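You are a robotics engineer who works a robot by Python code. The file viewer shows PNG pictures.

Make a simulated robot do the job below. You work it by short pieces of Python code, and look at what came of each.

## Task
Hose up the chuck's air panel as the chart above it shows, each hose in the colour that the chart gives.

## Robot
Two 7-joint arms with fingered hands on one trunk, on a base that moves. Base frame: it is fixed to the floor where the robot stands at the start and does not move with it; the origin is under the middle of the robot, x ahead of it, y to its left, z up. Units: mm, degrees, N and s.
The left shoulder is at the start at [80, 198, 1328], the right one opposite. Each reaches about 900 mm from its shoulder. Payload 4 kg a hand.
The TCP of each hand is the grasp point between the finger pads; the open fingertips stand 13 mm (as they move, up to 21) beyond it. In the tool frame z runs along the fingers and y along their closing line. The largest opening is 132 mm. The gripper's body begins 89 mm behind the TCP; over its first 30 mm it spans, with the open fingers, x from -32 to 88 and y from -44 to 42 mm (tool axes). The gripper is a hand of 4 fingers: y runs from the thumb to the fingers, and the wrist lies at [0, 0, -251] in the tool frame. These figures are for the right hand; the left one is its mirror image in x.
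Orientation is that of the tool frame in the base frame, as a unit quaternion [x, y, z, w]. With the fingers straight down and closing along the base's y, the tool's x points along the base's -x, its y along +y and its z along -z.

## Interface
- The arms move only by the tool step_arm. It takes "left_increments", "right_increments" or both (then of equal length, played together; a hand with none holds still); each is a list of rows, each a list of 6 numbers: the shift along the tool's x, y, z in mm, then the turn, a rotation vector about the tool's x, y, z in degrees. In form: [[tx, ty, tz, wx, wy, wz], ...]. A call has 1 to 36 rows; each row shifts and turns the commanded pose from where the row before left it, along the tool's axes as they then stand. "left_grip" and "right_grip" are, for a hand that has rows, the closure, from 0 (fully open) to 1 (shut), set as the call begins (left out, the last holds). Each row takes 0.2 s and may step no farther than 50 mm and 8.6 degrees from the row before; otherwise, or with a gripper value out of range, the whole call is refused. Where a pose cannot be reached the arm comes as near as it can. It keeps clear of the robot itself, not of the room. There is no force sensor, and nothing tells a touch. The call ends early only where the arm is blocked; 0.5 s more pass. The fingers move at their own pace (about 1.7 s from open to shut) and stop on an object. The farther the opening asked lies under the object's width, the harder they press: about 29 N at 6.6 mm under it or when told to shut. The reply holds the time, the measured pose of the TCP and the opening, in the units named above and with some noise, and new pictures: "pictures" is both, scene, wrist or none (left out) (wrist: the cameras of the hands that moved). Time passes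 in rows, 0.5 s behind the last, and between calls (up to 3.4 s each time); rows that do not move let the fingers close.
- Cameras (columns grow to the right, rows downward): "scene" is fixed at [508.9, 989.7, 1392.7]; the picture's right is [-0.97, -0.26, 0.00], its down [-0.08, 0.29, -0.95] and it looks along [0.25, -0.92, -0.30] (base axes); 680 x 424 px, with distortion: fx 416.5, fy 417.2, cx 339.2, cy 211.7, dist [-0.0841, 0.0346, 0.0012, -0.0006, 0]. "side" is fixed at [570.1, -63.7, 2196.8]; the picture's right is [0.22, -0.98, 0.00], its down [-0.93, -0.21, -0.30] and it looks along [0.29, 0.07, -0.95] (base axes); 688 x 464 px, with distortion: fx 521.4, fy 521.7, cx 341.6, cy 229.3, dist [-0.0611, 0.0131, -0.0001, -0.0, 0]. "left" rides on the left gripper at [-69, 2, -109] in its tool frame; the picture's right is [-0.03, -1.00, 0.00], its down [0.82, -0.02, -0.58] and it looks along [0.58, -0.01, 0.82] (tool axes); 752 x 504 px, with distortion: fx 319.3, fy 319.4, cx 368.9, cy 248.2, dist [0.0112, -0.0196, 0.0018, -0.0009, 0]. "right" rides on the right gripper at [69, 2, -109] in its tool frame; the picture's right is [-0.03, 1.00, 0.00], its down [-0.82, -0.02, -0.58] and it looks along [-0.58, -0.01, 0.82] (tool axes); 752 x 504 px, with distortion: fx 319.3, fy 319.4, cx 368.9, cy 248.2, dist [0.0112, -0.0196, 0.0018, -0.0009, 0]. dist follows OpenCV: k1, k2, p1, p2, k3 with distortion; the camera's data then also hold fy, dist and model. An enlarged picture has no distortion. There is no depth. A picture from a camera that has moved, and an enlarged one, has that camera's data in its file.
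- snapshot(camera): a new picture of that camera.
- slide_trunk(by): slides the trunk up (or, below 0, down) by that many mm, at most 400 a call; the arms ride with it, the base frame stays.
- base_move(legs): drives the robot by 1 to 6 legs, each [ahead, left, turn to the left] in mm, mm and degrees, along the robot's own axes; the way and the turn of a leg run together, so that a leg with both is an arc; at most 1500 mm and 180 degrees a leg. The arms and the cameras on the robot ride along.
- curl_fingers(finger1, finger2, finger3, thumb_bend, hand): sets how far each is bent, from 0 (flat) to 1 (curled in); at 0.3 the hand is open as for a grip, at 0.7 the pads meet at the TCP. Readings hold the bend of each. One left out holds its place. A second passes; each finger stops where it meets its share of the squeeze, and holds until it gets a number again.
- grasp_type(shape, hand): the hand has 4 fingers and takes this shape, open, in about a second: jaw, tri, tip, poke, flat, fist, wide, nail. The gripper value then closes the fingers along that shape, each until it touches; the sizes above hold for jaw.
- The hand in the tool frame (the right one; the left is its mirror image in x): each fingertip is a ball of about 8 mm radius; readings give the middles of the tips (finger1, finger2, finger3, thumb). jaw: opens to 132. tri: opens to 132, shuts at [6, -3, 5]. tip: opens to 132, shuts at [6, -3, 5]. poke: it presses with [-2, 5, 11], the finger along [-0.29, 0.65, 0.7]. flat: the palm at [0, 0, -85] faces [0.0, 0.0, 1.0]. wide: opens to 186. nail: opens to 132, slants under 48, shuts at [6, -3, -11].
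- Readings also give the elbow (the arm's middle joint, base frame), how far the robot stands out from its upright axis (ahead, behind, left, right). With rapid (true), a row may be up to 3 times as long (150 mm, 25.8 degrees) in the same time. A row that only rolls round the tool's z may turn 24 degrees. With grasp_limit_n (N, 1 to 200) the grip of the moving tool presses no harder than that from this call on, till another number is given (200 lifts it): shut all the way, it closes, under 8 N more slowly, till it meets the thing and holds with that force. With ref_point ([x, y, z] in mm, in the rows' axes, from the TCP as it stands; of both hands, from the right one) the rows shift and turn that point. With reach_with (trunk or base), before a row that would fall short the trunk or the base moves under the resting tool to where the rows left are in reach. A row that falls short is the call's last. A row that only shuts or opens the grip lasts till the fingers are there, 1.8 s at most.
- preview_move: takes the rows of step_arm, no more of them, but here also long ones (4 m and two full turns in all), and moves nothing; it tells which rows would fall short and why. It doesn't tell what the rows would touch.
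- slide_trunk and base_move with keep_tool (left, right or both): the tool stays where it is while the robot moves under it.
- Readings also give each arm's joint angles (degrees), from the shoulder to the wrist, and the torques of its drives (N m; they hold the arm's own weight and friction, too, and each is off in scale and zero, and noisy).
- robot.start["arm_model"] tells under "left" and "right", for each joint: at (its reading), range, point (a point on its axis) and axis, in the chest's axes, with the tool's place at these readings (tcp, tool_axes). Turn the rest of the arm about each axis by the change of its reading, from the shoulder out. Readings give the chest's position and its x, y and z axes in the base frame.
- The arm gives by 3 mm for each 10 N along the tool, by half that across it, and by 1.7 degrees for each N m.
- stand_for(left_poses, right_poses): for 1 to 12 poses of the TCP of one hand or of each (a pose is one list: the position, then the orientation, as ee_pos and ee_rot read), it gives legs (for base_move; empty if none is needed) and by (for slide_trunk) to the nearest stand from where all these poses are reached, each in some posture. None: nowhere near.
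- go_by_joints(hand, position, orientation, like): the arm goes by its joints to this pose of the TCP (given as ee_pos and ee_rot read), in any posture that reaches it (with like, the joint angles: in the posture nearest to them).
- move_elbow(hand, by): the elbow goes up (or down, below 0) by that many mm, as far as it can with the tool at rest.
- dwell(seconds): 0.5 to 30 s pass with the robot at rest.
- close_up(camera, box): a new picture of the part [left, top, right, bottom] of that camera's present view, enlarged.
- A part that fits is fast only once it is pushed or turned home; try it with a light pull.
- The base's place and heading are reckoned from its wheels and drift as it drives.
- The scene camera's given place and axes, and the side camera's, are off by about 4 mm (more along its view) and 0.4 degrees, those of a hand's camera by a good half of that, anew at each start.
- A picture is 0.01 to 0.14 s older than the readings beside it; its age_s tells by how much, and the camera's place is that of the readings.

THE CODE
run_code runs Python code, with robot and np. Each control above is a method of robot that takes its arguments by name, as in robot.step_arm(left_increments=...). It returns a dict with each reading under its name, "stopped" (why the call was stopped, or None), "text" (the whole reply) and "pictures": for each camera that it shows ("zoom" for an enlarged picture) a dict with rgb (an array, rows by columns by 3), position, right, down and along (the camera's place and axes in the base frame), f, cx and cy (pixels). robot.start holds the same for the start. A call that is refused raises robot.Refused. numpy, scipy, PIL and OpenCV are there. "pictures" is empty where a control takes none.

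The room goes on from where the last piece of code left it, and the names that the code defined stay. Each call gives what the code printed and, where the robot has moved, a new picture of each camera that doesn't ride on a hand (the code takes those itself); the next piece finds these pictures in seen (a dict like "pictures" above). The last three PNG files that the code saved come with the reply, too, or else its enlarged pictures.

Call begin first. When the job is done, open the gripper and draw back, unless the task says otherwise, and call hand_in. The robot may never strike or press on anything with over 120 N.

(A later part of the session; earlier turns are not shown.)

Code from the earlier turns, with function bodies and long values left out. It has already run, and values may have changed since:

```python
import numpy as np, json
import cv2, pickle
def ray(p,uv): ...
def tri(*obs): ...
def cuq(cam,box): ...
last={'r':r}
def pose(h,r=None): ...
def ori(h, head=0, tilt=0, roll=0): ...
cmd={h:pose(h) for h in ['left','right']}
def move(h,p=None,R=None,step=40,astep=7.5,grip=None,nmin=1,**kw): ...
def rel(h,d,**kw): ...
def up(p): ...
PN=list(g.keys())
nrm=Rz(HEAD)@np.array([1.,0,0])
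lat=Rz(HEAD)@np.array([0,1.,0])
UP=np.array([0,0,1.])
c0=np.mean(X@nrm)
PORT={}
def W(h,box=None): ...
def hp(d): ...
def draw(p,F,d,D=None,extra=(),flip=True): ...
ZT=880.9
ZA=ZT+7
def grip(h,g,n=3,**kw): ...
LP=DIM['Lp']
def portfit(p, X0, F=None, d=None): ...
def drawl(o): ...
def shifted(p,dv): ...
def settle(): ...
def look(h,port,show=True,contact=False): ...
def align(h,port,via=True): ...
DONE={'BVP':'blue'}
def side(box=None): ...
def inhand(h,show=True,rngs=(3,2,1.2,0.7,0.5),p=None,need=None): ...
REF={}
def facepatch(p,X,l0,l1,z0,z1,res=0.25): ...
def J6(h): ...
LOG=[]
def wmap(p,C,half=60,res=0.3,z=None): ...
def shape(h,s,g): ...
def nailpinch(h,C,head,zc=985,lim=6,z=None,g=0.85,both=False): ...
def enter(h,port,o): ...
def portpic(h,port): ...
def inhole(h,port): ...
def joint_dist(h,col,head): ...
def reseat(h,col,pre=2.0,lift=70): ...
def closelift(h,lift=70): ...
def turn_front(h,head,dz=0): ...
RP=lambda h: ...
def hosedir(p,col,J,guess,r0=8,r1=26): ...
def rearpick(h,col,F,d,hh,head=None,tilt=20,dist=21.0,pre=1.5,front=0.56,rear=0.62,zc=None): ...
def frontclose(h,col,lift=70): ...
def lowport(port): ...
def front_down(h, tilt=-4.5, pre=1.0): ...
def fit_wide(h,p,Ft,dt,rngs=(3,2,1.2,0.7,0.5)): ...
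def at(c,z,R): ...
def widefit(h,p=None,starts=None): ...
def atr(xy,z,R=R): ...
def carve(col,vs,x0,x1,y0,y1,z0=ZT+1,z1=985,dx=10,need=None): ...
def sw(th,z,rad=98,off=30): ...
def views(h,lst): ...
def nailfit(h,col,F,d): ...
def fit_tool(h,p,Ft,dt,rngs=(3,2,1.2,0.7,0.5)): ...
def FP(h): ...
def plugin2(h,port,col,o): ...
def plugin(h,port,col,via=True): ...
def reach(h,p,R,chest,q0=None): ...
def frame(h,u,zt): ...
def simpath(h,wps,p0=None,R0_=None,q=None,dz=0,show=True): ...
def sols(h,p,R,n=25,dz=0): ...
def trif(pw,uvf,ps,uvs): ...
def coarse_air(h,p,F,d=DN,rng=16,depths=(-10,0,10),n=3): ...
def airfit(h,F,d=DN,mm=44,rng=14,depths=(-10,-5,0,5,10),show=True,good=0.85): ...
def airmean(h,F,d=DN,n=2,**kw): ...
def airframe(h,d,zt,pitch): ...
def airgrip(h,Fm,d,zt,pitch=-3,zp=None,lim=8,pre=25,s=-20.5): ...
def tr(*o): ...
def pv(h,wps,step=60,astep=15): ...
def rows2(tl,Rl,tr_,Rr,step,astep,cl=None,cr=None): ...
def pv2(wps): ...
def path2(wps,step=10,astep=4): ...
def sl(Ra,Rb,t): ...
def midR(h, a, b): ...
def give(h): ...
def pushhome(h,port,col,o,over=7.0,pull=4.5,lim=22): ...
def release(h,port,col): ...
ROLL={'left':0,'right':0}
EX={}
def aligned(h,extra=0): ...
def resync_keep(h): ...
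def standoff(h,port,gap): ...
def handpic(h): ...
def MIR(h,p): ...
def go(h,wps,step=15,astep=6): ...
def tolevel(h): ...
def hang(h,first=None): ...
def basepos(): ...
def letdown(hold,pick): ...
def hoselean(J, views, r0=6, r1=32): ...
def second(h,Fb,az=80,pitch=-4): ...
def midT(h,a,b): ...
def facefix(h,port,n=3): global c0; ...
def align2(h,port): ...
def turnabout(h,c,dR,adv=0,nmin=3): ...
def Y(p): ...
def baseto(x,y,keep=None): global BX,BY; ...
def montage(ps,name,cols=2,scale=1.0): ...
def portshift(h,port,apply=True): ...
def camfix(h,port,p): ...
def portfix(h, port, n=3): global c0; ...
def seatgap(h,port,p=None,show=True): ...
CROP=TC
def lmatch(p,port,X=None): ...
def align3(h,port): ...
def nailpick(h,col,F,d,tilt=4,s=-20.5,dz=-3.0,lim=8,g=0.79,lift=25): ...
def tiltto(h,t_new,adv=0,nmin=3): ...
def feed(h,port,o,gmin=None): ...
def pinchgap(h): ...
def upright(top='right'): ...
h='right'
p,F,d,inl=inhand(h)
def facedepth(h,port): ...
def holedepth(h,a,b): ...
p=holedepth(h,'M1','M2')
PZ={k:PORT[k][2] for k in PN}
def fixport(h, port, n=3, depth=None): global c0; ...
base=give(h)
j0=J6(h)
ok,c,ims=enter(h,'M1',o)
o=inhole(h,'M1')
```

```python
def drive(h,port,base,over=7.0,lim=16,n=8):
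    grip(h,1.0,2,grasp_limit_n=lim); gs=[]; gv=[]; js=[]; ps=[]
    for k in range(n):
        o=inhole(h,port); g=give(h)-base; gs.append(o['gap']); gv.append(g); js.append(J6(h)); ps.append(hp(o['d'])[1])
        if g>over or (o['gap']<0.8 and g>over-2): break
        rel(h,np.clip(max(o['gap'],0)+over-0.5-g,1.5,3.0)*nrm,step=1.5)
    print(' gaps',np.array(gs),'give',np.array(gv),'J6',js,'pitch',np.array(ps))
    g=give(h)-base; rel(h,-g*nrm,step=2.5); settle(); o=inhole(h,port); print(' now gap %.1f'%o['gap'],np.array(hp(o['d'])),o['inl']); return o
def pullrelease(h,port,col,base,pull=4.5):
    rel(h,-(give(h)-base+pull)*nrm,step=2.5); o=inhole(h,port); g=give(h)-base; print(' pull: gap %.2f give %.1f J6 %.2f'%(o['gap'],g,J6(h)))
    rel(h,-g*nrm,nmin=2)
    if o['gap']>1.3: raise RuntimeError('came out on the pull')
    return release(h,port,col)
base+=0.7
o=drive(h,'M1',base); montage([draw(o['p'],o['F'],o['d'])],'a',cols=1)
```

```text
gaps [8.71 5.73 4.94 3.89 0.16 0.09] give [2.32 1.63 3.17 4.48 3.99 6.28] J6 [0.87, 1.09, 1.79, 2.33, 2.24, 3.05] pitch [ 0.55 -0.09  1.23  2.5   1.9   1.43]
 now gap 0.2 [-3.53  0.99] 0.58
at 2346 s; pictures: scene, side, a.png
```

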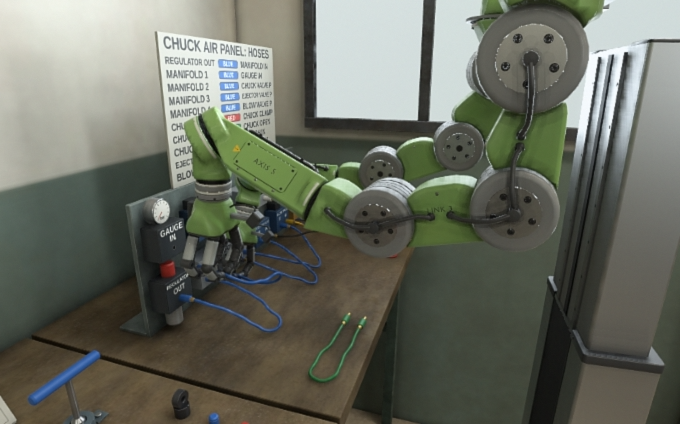

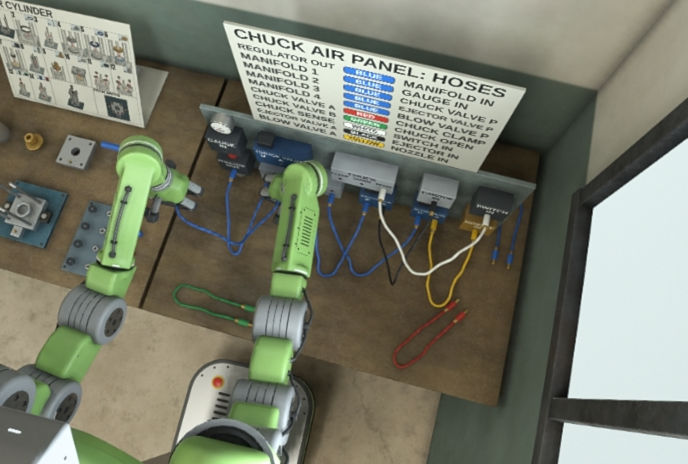

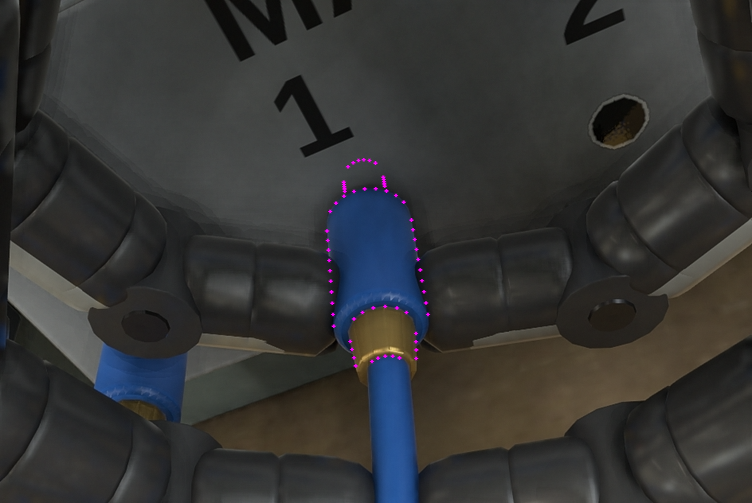

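```python
im=pullrelease(h,'M1','blue',base); print(DONE.get('M1'))
ROLL['right']=0
go('right',[(cmd['right'][0]+np.array([-25,-15,25]),None),([900,110,1060],ori('right',0,4,8)),([860,70,1100],ori('right',0,2))])
for q in PN: PORT[q][2]=PZ[q]
h='left'; inhand(h); EX['GAUGE']=0.5; t,R=standoff(h,'GAUGE',24); go(h,[(t,R)],step=10,astep=4); settle(); fixport(h,'GAUGE')
PS=cuq('scene',[120,150,240,270]); montage([im,up(W(h)),PS['rgb']],'a',cols=3)
```

```text
pull: gap -0.58 give -4.5 J6 -0.50
 M1 seat gap -0.17 lat -0.25 | match 0.82 inl 0.72
('blue', -0.17)
 in tool [39.86  2.59 -7.96] yaw,pitch [ 2.52 -0.13] inl 0.8
 depth [] m 0.82
 shift lat 1.0, z offset 1.0 m 0.81
at 2359 s; pictures: scene, side, a.png
```

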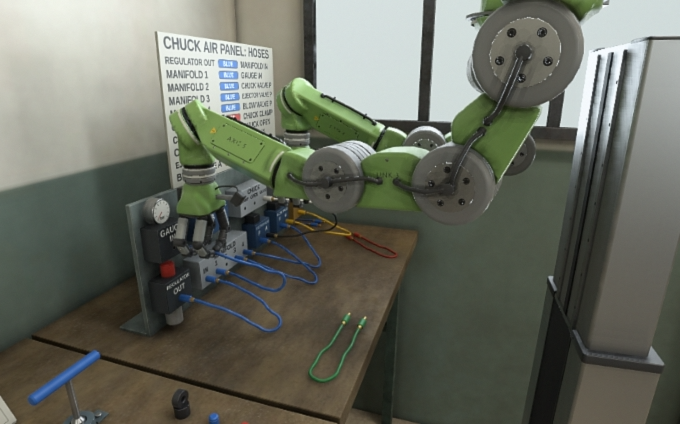

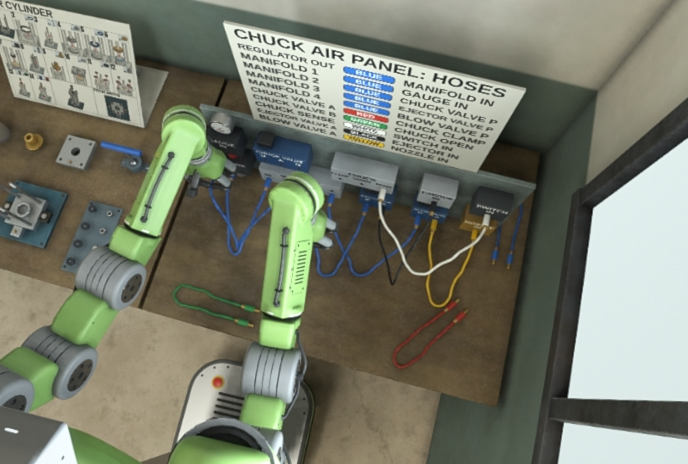

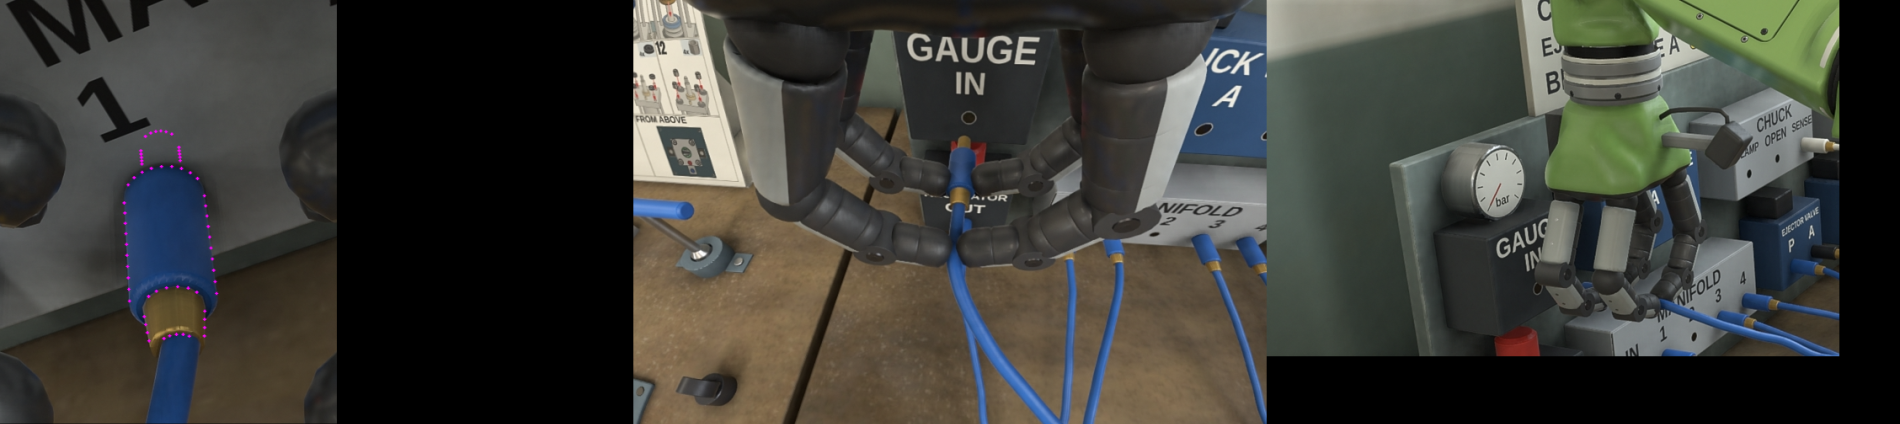

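```python
PD=side([200,100,260,150]); PS=cuq('scene',[140,190,200,250])
A=facepatch(portpic(h,'GAUGE'),PORT['GAUGE'],-19,19,6,44)
montage([PS['rgb'],PD['rgb'],cv2.resize(np.hstack([A,np.pad(REF['GAUGE'],((24,24),(24,24),(0,0)))]),None,fx=2,fy=2)],'a',cols=3)
```

```text
at 2359 s; pictures: a.png
```

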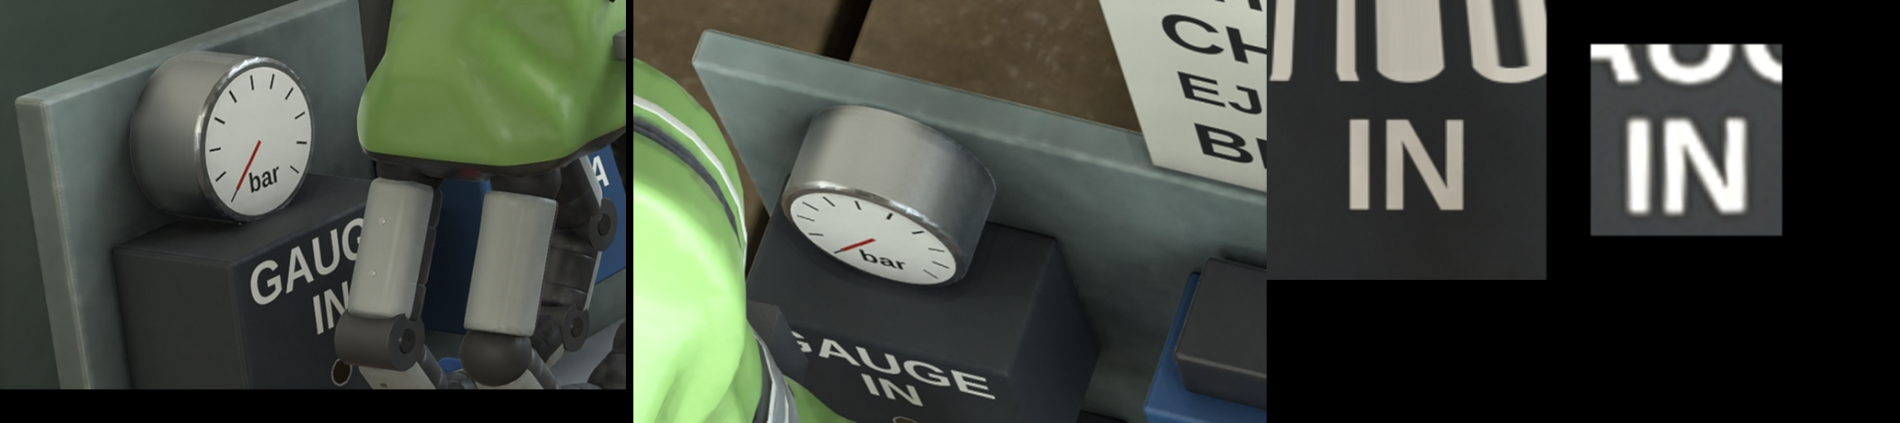

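```python
D_,e1=tri((PS,(282.5,153)),(PD,(261.5,260.7))); H_,e2=tri((PS,(370.5,404)),(PD,(296,463))); print(D_,H_,e1,e2,'dial behind face',(D_-H_)@nrm,'up',(D_-H_)[2])
CROP['GAUGE']=30; CROP['REG']=30; fixport(h,'GAUGE'); o=align(h,'GAUGE',via=False); montage([drawl(o)],'a',cols=2)
```

```text
[1055.84  322.77 1148.2 ] [1035.52  324.78 1074.26] [0.6 0.6] [0.7 0.7] dial behind face 20.38677123255543 up 73.93807870974388
 depth [2.69 2.72 2.74] m 0.99
 shift lat 0.0, z offset -0.2 m 0.99
 look gap 11.3 lat -2.38 up -2.20 | yaw 0.1 pitch 0.5 | rim 40 sc 0.87 inl 0.80 [39.56  2.59 -8.09]
 look gap 8.5 lat -0.57 up -1.38 | yaw 0.2 pitch 0.7 | rim 34 sc 0.85 inl 0.77 [39.81  2.6  -7.88]
 look gap 5.5 lat -0.63 up -0.75 | yaw 0.2 pitch 0.7 | rim 30 sc 0.83 inl 0.78 [39.69  2.59 -7.98]
 look gap 4.5 lat 0.09 up -0.46 | yaw 0.2 pitch 0.7 | rim 27 sc 0.83 inl 0.78 [39.78  2.59 -7.91]
at 2366 s; pictures: scene, side, a.png
```

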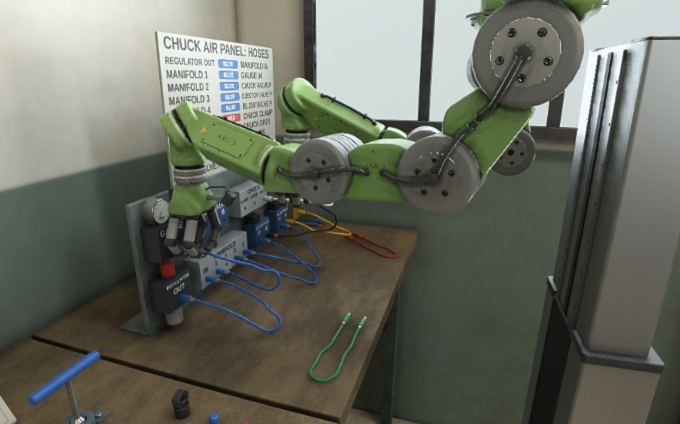

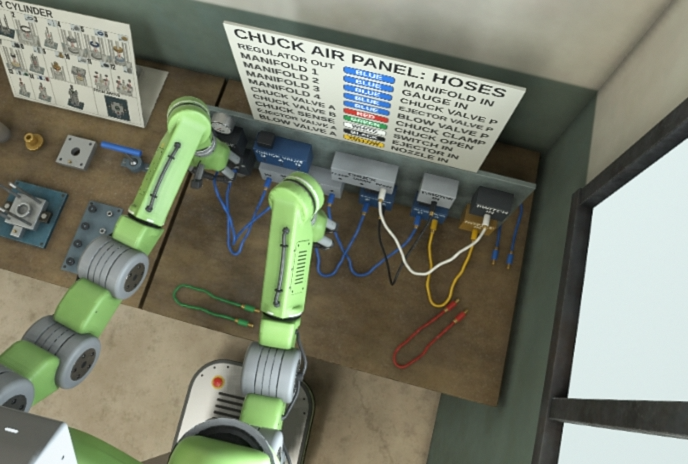

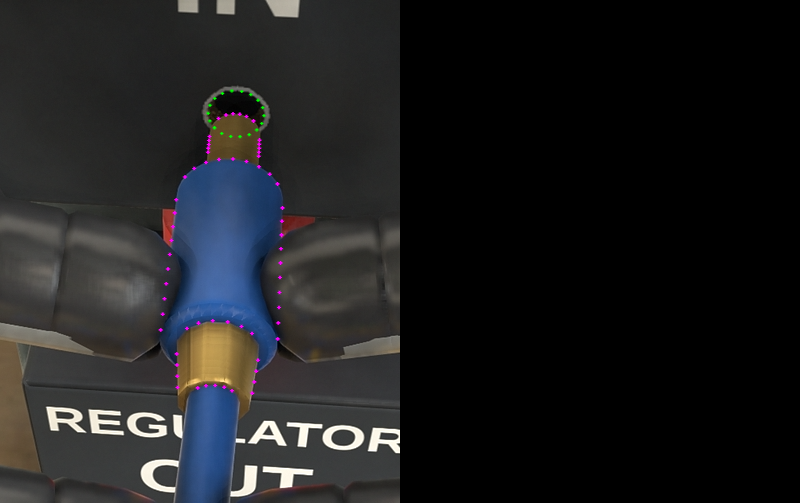

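```python
def seat(h,port,col,o,lim=16,auto=True):
    global base
    settle(); base=give(h); j0=J6(h)
    ok,c,ims=enter(h,port,o); o=inhole(h,port); e=PORT[port]-c['F']
    print(' entered?',ok,'give %.1f dJ6 %.2f gap %.1f'%(give(h)-base,J6(h)-j0,o['gap']))
    if not ok or c['gap']>10.3 or abs(c['gap']-c['gap2'])>2.4 or abs(J6(h)-j0)>1.0:
        montage([draw(o['p'],o['F'],o['d'])],'a',cols=1); raise RuntimeError('check the entry')
    o=drive(h,port,base,lim=lim)
    if o['gap']>1.2: montage([draw(o['p'],o['F'],o['d'])],'a',cols=1); raise RuntimeError('not home, still held')
    return pullrelease(h,port,col,base)
im=seat(h,'GAUGE','blue',o); print(DONE.get('GAUGE')); montage([im,up(W(h))],'a',cols=2)
```

```text
chk gap 8.3 (9.1) lat -0.7 up 0.7 | pitch 1.8 give 0.8 J6 0.18 inl 0.52
 entered? True give 1.0 dJ6 0.31 gap 6.8
 gaps [ 6.64  5.46  4.43  1.94  0.18 -0.16] give [0.94 1.62 3.54 3.83 4.75 6.29] J6 [0.09, 0.69, 1.09, 1.13, 1.54, 2.33] pitch [2.51 2.17 1.81 3.76 2.21 1.74]
 now gap -0.0 [-2.48  1.88] 0.5
 pull: gap -0.27 give -3.2 J6 -0.52
 GAUGE seat gap 0.03 lat 0.14 | match 0.99 inl 0.75
('blue', 0.03)
at 2379 s; pictures: scene, side, a.png
```

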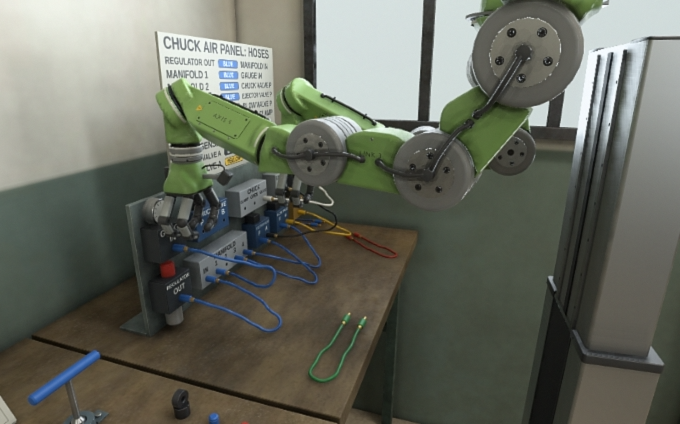

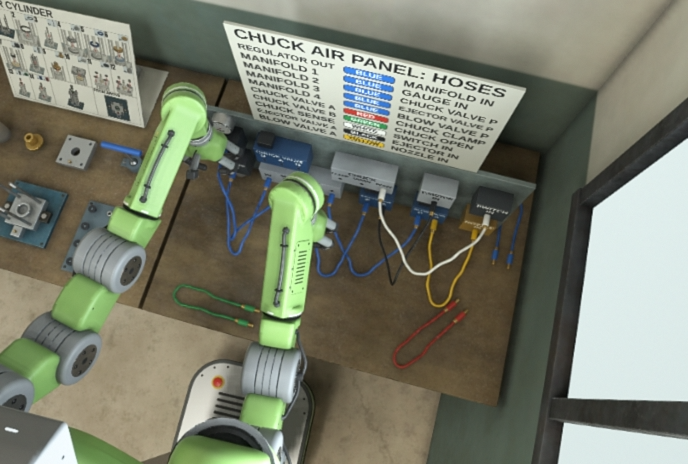

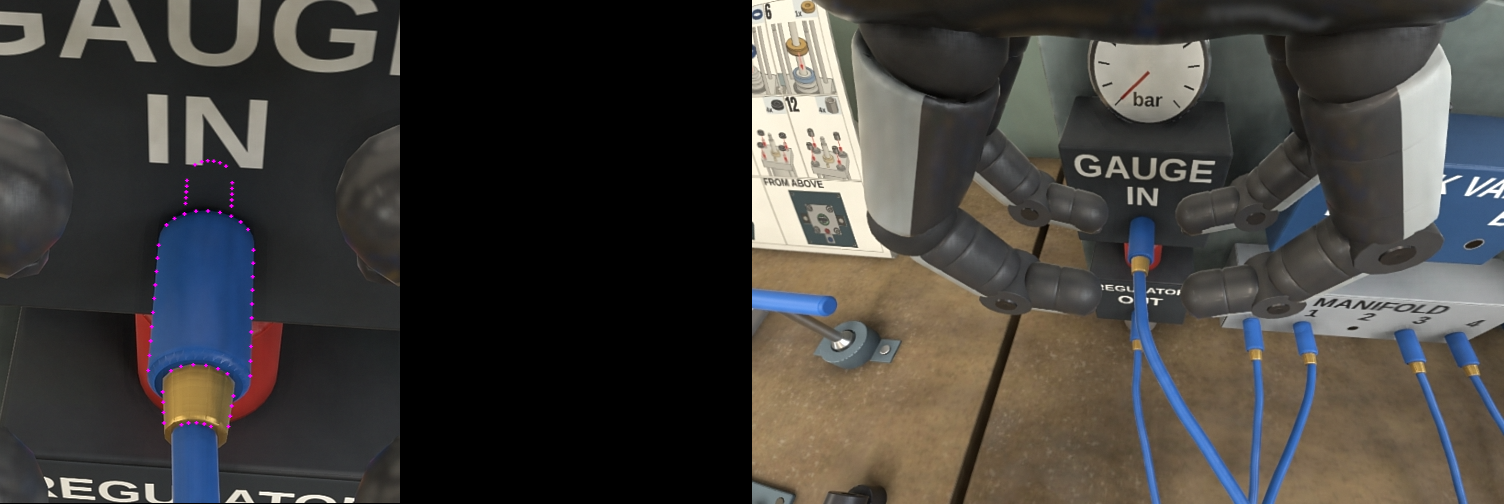

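```python
for q in PN: PORT[q][2]=PZ[q]
go('left',[(cmd['left'][0]+np.array([-35,10,15]),None),([850,420,1150],ori('left',0,3))])
go('right',[([845,60,1150],ori('right',0,3))])
baseto(310,250); baseto(310,0)
print(cmd['left'][0],cmd['right'][0]); shape('right','jaw',0.78)
go('right',[([770,-330,1150],ori('right',0,10)),([760,-375,1060],ori('right',0,15))]); settle()
p=W('right'); PD=side([440,150,560,290]); montage([up(p),PD['rgb']],'a',cols=2); print(last['r']['right_elbow'] if 'right_elbow' in last['r'] else [k for k in last['r']])
```

```text
4 left hand would fall short: row 4 (row 4: joint 3, 6 at its end (1 is at the shoulder); short by 5.0 mm and 0.0 degrees; no clear posture reaches the last pose from here; it does with the base 0.0 mm ahead and 100.0 to the left; it does with the tool turned by [11.0, -11.0, 1.0] degrees about the base axes; with reach_with the r
Traceback (most recent call last):
  File "code262", line 2, in <module>
    go('left',[(cmd['left'][0]+np.array([-35,10,15]),None),([850,420,1150],ori('left',0,3))])
    ~~^^^^^^^^^^^^^^^^^^^^^^^^^^^^^^^^^^^^^^^^^^^^^^^^^^^^^^^^^^^^^^^^^^^^^^^^^^^^^^^^^^^^^^^
  File "code187", line 5, in go
    if not pv(h,wps): raise RuntimeError('preview not clear')
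                      ^^^^^^^^^^^^^^^^^^^^^^^^^^^^^^^^^^^^^^^
RuntimeError: preview not clear
at 2379 s; pictures: scene, side
```

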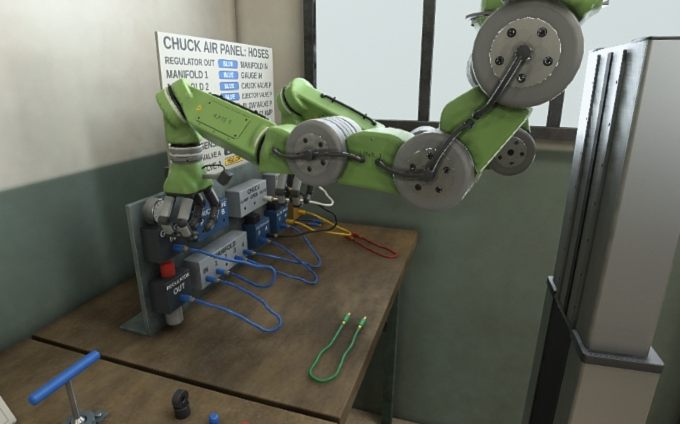

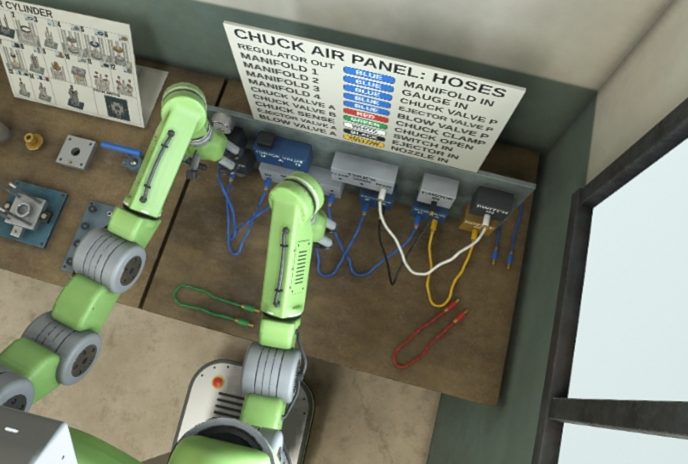

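```python
print(last['r']['left_joint angles'],last['r']['right_joint angles'],last['r']['chest position'])
go('left',[(cmd['left'][0]+np.array([-35,10,10]),ori('left',0,5)),([860,425,1110],ori('left',0,10))])
go('right',[([850,60,1115],ori('right',0,10))])
baseto(240,250); baseto(240,0)
print(cmd['left'][0],cmd['right'][0]); shape('right','jaw',0.78)
go('right',[([750,-330,1110],ori('right',0,12)),([760,-375,1060],ori('right',0,15))]); settle()
p=W('right'); PD=side([440,150,560,290]); montage([up(p),PD['rgb']],'a',cols=2); print([k for k in last['r']])
```

```text
[-13.0, 34.3, 46.6, 27.2, 51.2, -136.6, -25.5] [-3.0, -12.8, 87.3, 42.0, 63.2, -151.8, -24.1] [348.7, 248.6, 1423.9]
base [244.1 248.8   0.2] None
base [236.6   4.   -0.6] None
[ 751.9  175.8 1112.8] [ 739.1 -188.5 1115.2]
['stopped', 'text', 'time_s', 'left_ee_pos', 'left_ee_rot', 'left_width', 'left_shape', 'left_bend', 'left_fingertips', 'left_joint angles', 'left_joint torques', 'left_elbow', 'right_ee_pos', 'right_ee_rot', 'right_width', 'right_shape', 'right_bend', 'right_fingertips', 'right_joint angles', 'right_joint torques', 'right_elbow', 'trunk travel left (down, up)', 'robot x, y, heading', 'stands out', 'chest position', 'chest axes', 'pictures']
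at 2398 s; pictures: scene, side, a.png
```

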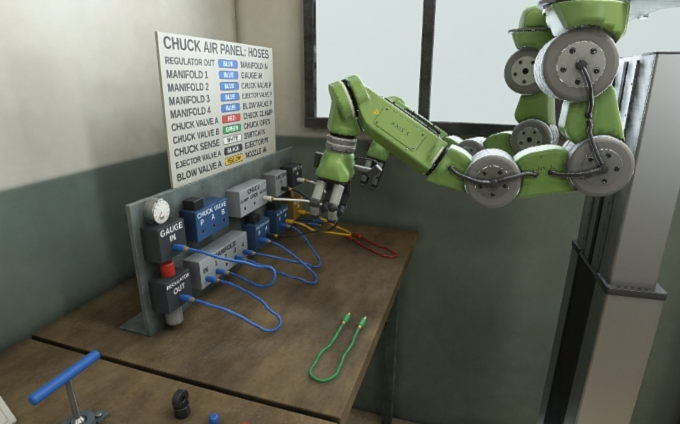

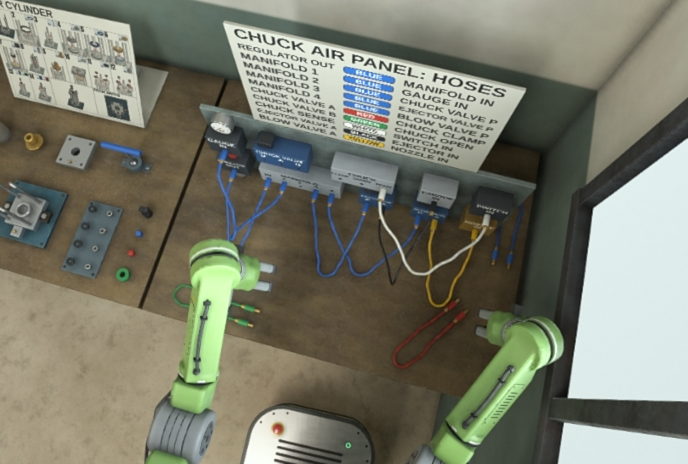

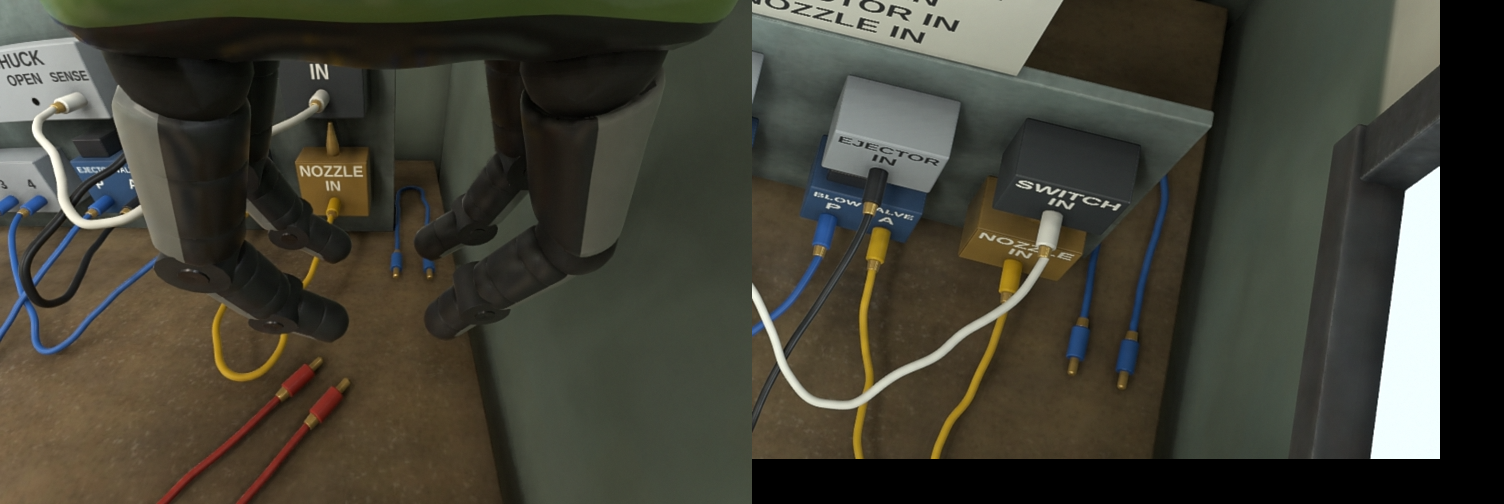

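```python
m0=wmap(p,[980,-380],100,0.4)
h='right'; go(h,[([720,-280,1040],ori(h,20,5))]); baseto(200,0)
go(h,[([640,-215,975],ori(h,50,0))]); shape(h,'nail',0.7); settle()
p=W(h); montage([m0,wmap(p,[680,-205],90,0.36),up(p)],'a',cols=3)
```

```text
base [203.    2.2  -0.1] None
at 2409 s; pictures: scene, side, a.png
```

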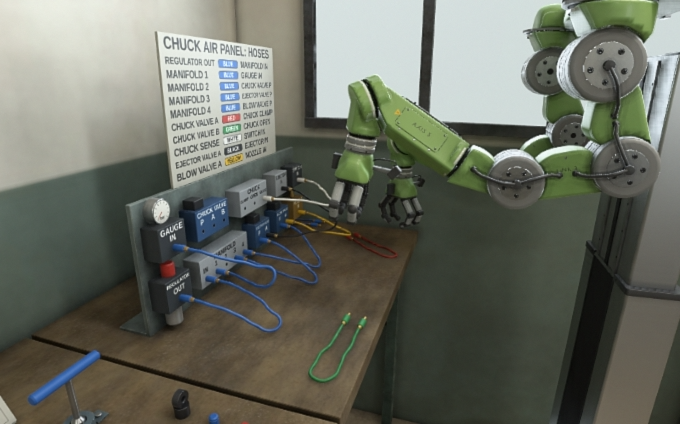

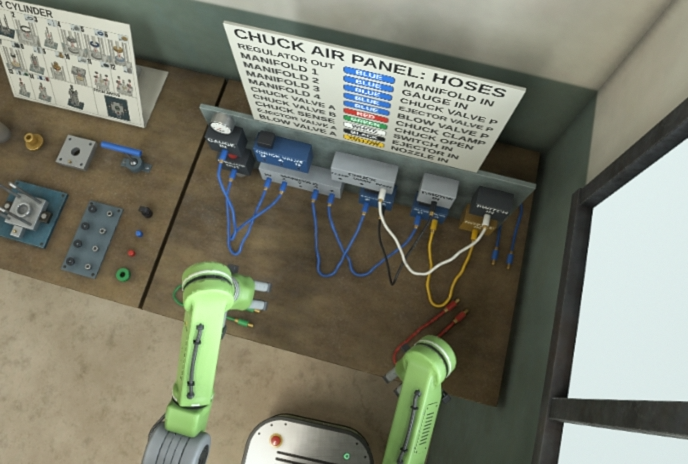

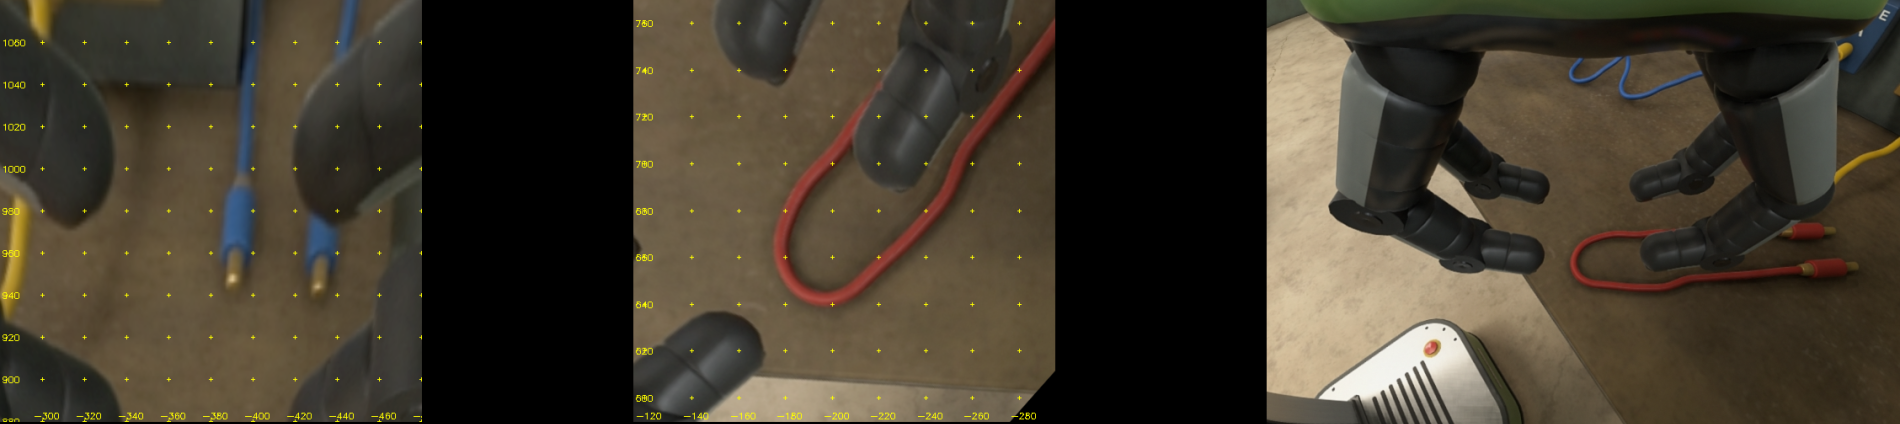

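```python
go('left',[([715,320,1090],ori('left',0,8))])
ims=nailpinch(h,[644.5,-188],52,zc=960,lim=8,g=0.86)
if pinchgap(h)>13:
    go(h,[([645,-150,915],ori(h,45,0)),([660,-20,915],ori(h,35,0)),([672,85,915],ori(h,30,0)),([672,90,ZT+3],ori(h,30,0))],step=14,astep=5); settle()
    grip(h,0.84,4,grasp_limit_n=200); go(h,[([672,90,930],None),([700,20,1010],ori(h,15,3))],step=15)
montage(ims,'a')
```

```text
pinch gaps front 16.4 rear 11.6
at 2432 s; pictures: scene, side, a.png
```

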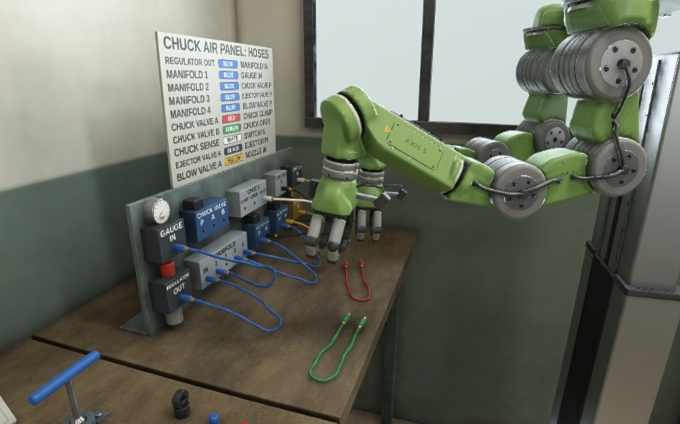

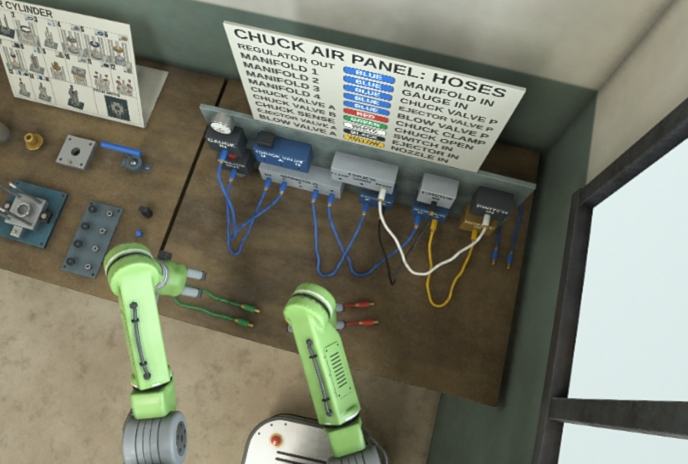

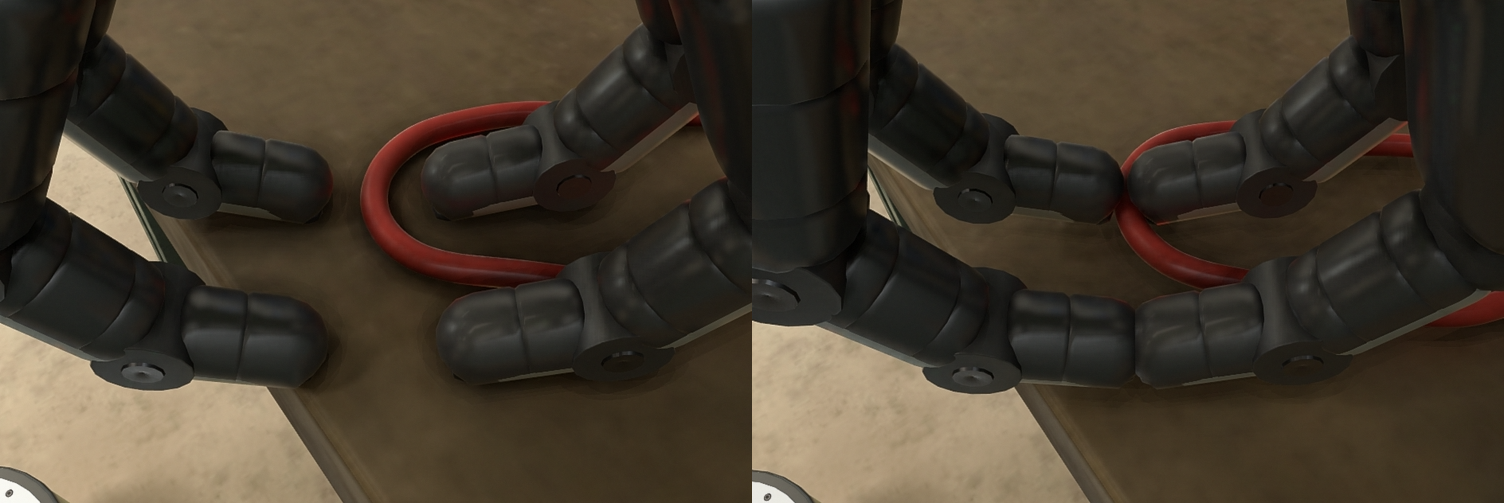

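```python
go('left',[([715,430,1090],ori('left',0,8))])
go(h,[([700,-200,1010],ori(h,0,4)),([715,-390,1000],ori(h,0,4))]); shape(h,'jaw',0.83)
baseto(345,0)
go(h,[([890,-392,950],ori(h,0,3))]); settle()
p=W(h); montage([wmap(p,[970,-390],80,0.32,z=ZA),up(p)],'a',cols=2); print(last['r']['right_elbow'],last['r']['stands out'])
```

```text
base [202.5  -0.2  -0.1] stopped in leg 1: the robot was blocked; the commanded pose is now the measured one
Traceback (most recent call last):
  File "code266", line 3, in <module>
    baseto(345,0)
    ~~~~~~^^^^^^^
  File "code209", line 7, in baseto
    if r['stopped']: raise RuntimeError('base stopped')
                     ^^^^^^^^^^^^^^^^^^^^^^^^^^^^^^^^^^
RuntimeError: base stopped
at 2450 s; pictures: scene, side
```

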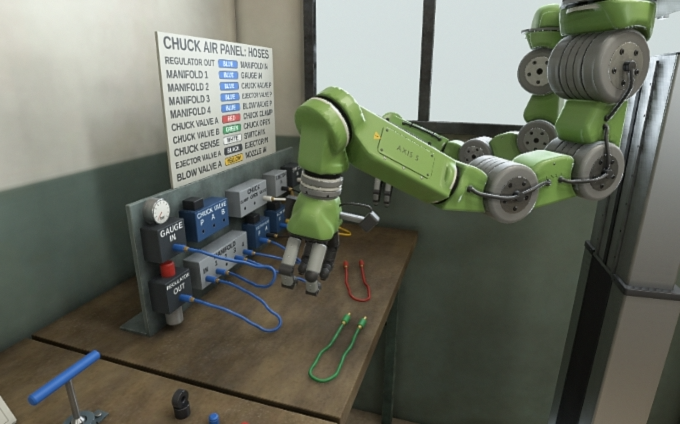

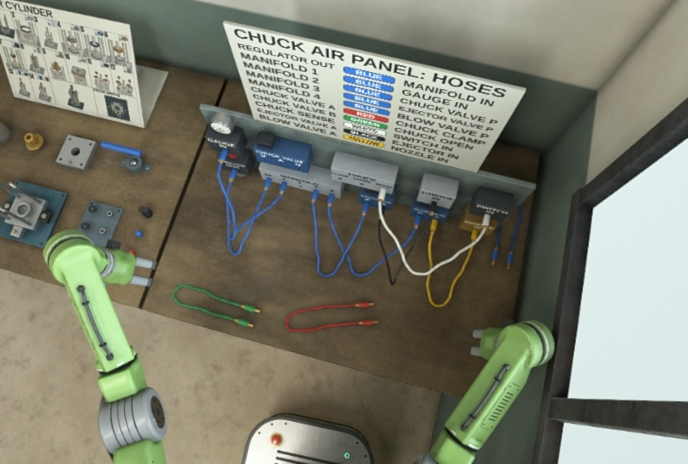

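```python
print(last['r']['text'][:2500])
PD=side([440,270,620,420]); PS=cuq('scene',[330,80,480,230]); montage([PD['rgb'],PS['rgb'],up(W('right'))],'a',cols=3)
```

```text
time_s: 2449.9
left_ee_pos: [711.8, 429.3, 1089.2]
left_ee_rot: [0.998, 0.001, 0.069, 0.001]
left_width: 27.4
left_shape: nail
left_bend: [0.67, 0.67, 0.67, 0.52]
left_fingertips: [[-18.1, 21.6, -10.9], [18.5, 22.3, -11.5], [17.5, -22.8, -10.6], [-18.7, -20.7, -11.2]]
left_joint angles: [30.5, 0.1, 68.6, 49.5, 61.7, -144.3, -61.3]
left_joint torques: [0.26, 12.56, 13.15, 5.67, -0.11, 0.02, 0.02]
left_elbow: [428.0, 283.8, 1227.6]
right_ee_pos: [718.0, -376.8, 1001.9]
right_ee_rot: [-0.011, 0.999, 0.001, 0.035]
right_width: 22.3
right_shape: jaw
right_bend: [0.63, 0.64, 0.63, 0.64]
right_fingertips: [[18.5, 19.4, 4.5], [-17.5, 18.6, 5.0], [-17.5, -18.5, 4.8], [19.2, -19.0, 4.7]]
right_joint angles: [23.5, -3.7, 60.7, 50.4, 49.1, -130.4, -67.1]
right_joint torques: [2.42, 12.16, 11.66, 5.83, 0.06, 0.09, 0.02]
right_elbow: [421.2, -258.1, 1196.8]
trunk travel left (down, up): [-833.0, 7.0]
robot x, y, heading: [202.5, -0.2, -0.1]
stands out: [551.0, 275.0, 502.0, 438.0]
chest position: [205.5, 0.3, 1423.6]
chest axes: [[1.0, 0.0007, -0.0025], [-0.0007, 1.0, -0.0011], [0.0025, 0.0011, 1.0]]
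at 2450 s; pictures: a.png
```

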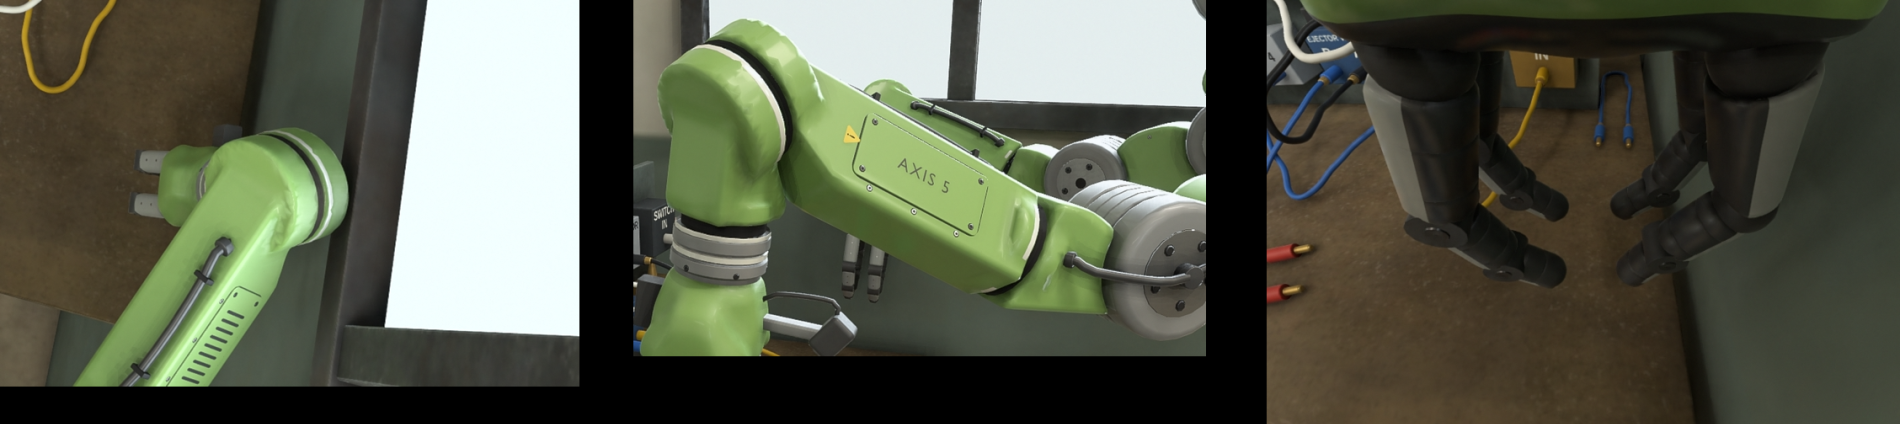

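```python
move('right',cmd['right'][0]+[0,30,0],step=10); settle(); print(pose('right')[0],cmd['right'][0],last['r']['right_joint torques'])
for t in LOG[-4:]:
    print([l for l in t.split('\n') if l.startswith(('time_s','right_ee_pos','right_joint torq','stands','robot x')) or 'stop' in l or 'short' in l])
PD=side([470,150,688,464]); PS=cuq('scene',[280,0,680,200]); montage([PD['rgb'],PS['rgb']],'a',cols=2)
```

```text
[ 717.3 -347.9 1000.5] [ 718.  -346.8 1001.9] [0.72, 11.8, 12.61, 6.61, 0.01, -0.02, 0.0]
['time_s: 2432.4', 'right_ee_pos: [698.8, 18.2, 1010.4]', 'right_joint torques: [0.25, 13.0, 12.46, 6.35, -0.07, -0.14, -0.01]', 'robot x, y, heading: [202.8, 2.1, -0.1]', 'stands out: [542.0, 275.0, 393.0, 289.0]']
['time_s: 2434.9', 'right_ee_pos: [697.2, 19.9, 1009.4]', 'right_joint torques: [0.56, 13.0, 12.46, 6.34, -0.05, -0.05, 0.01]', 'robot x, y, heading: [202.8, 2.1, -0.1]', 'stands out: [541.0, 275.0, 502.0, 288.0]']
['time_s: 2441.0', 'right_ee_pos: [713.0, -377.3, 1000.7]', 'right_joint torques: [19.45, 23.79, 18.04, 9.38, -0.05, -0.41, -0.02]', 'robot x, y, heading: [198.6, 0.7, 0.3]', 'stands out: [551.0, 275.0, 508.0, 449.0]']
['time_s: 2450.9', 'right_ee_pos: [717.2, -347.6, 1000.8]', 'right_joint torques: [0.93, 12.24, 12.22, 6.42, 0.08, -0.1, 0.01]', 'robot x, y, heading: [202.6, -0.1, -0.0]', 'stands out: [553.0, 275.0, 501.0, 408.0]']
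at 2451 s; pictures: scene, side, a.png
```

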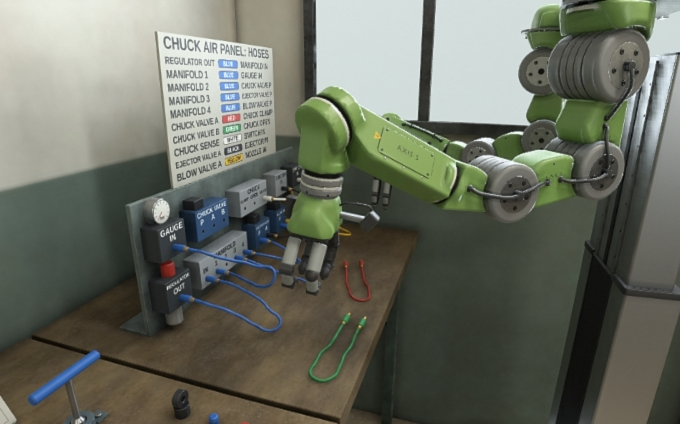

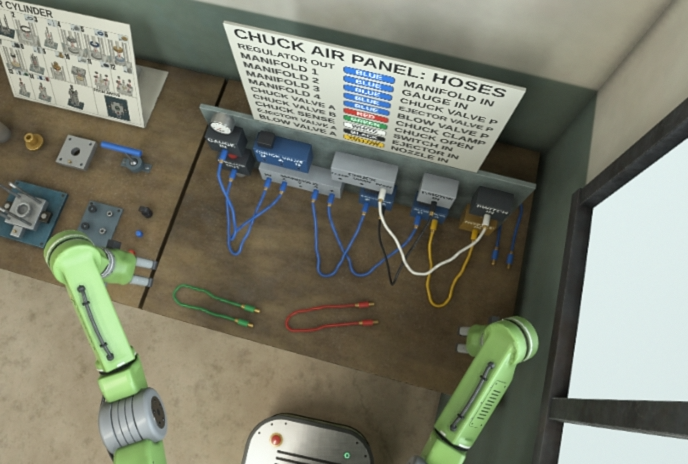

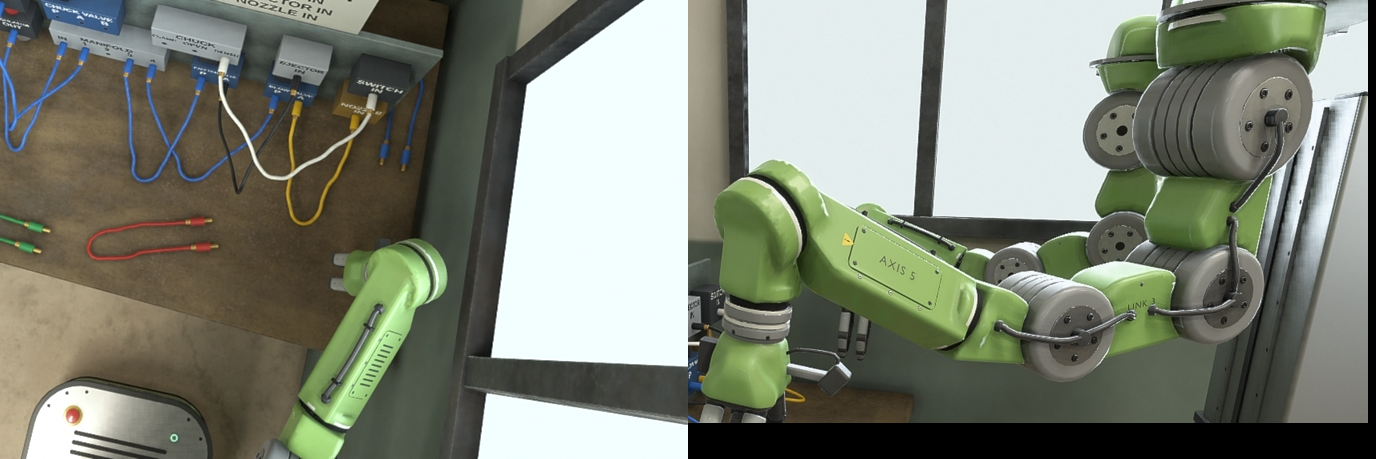

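```python
def onplane(p,uv,axis,val):
    o,d=ray(p,uv); return o+d*(val-o[axis])/d[axis]
PS=cuq('scene',[285,90,405,160]); PD=side([540,160,640,240]); PS3=cuq('scene',[400,100,520,170])
montage([PS['rgb'],PD['rgb'],PS3['rgb'],up(W('right'))],'a',cols=2)
```

```text
at 2451 s; pictures: a.png
```

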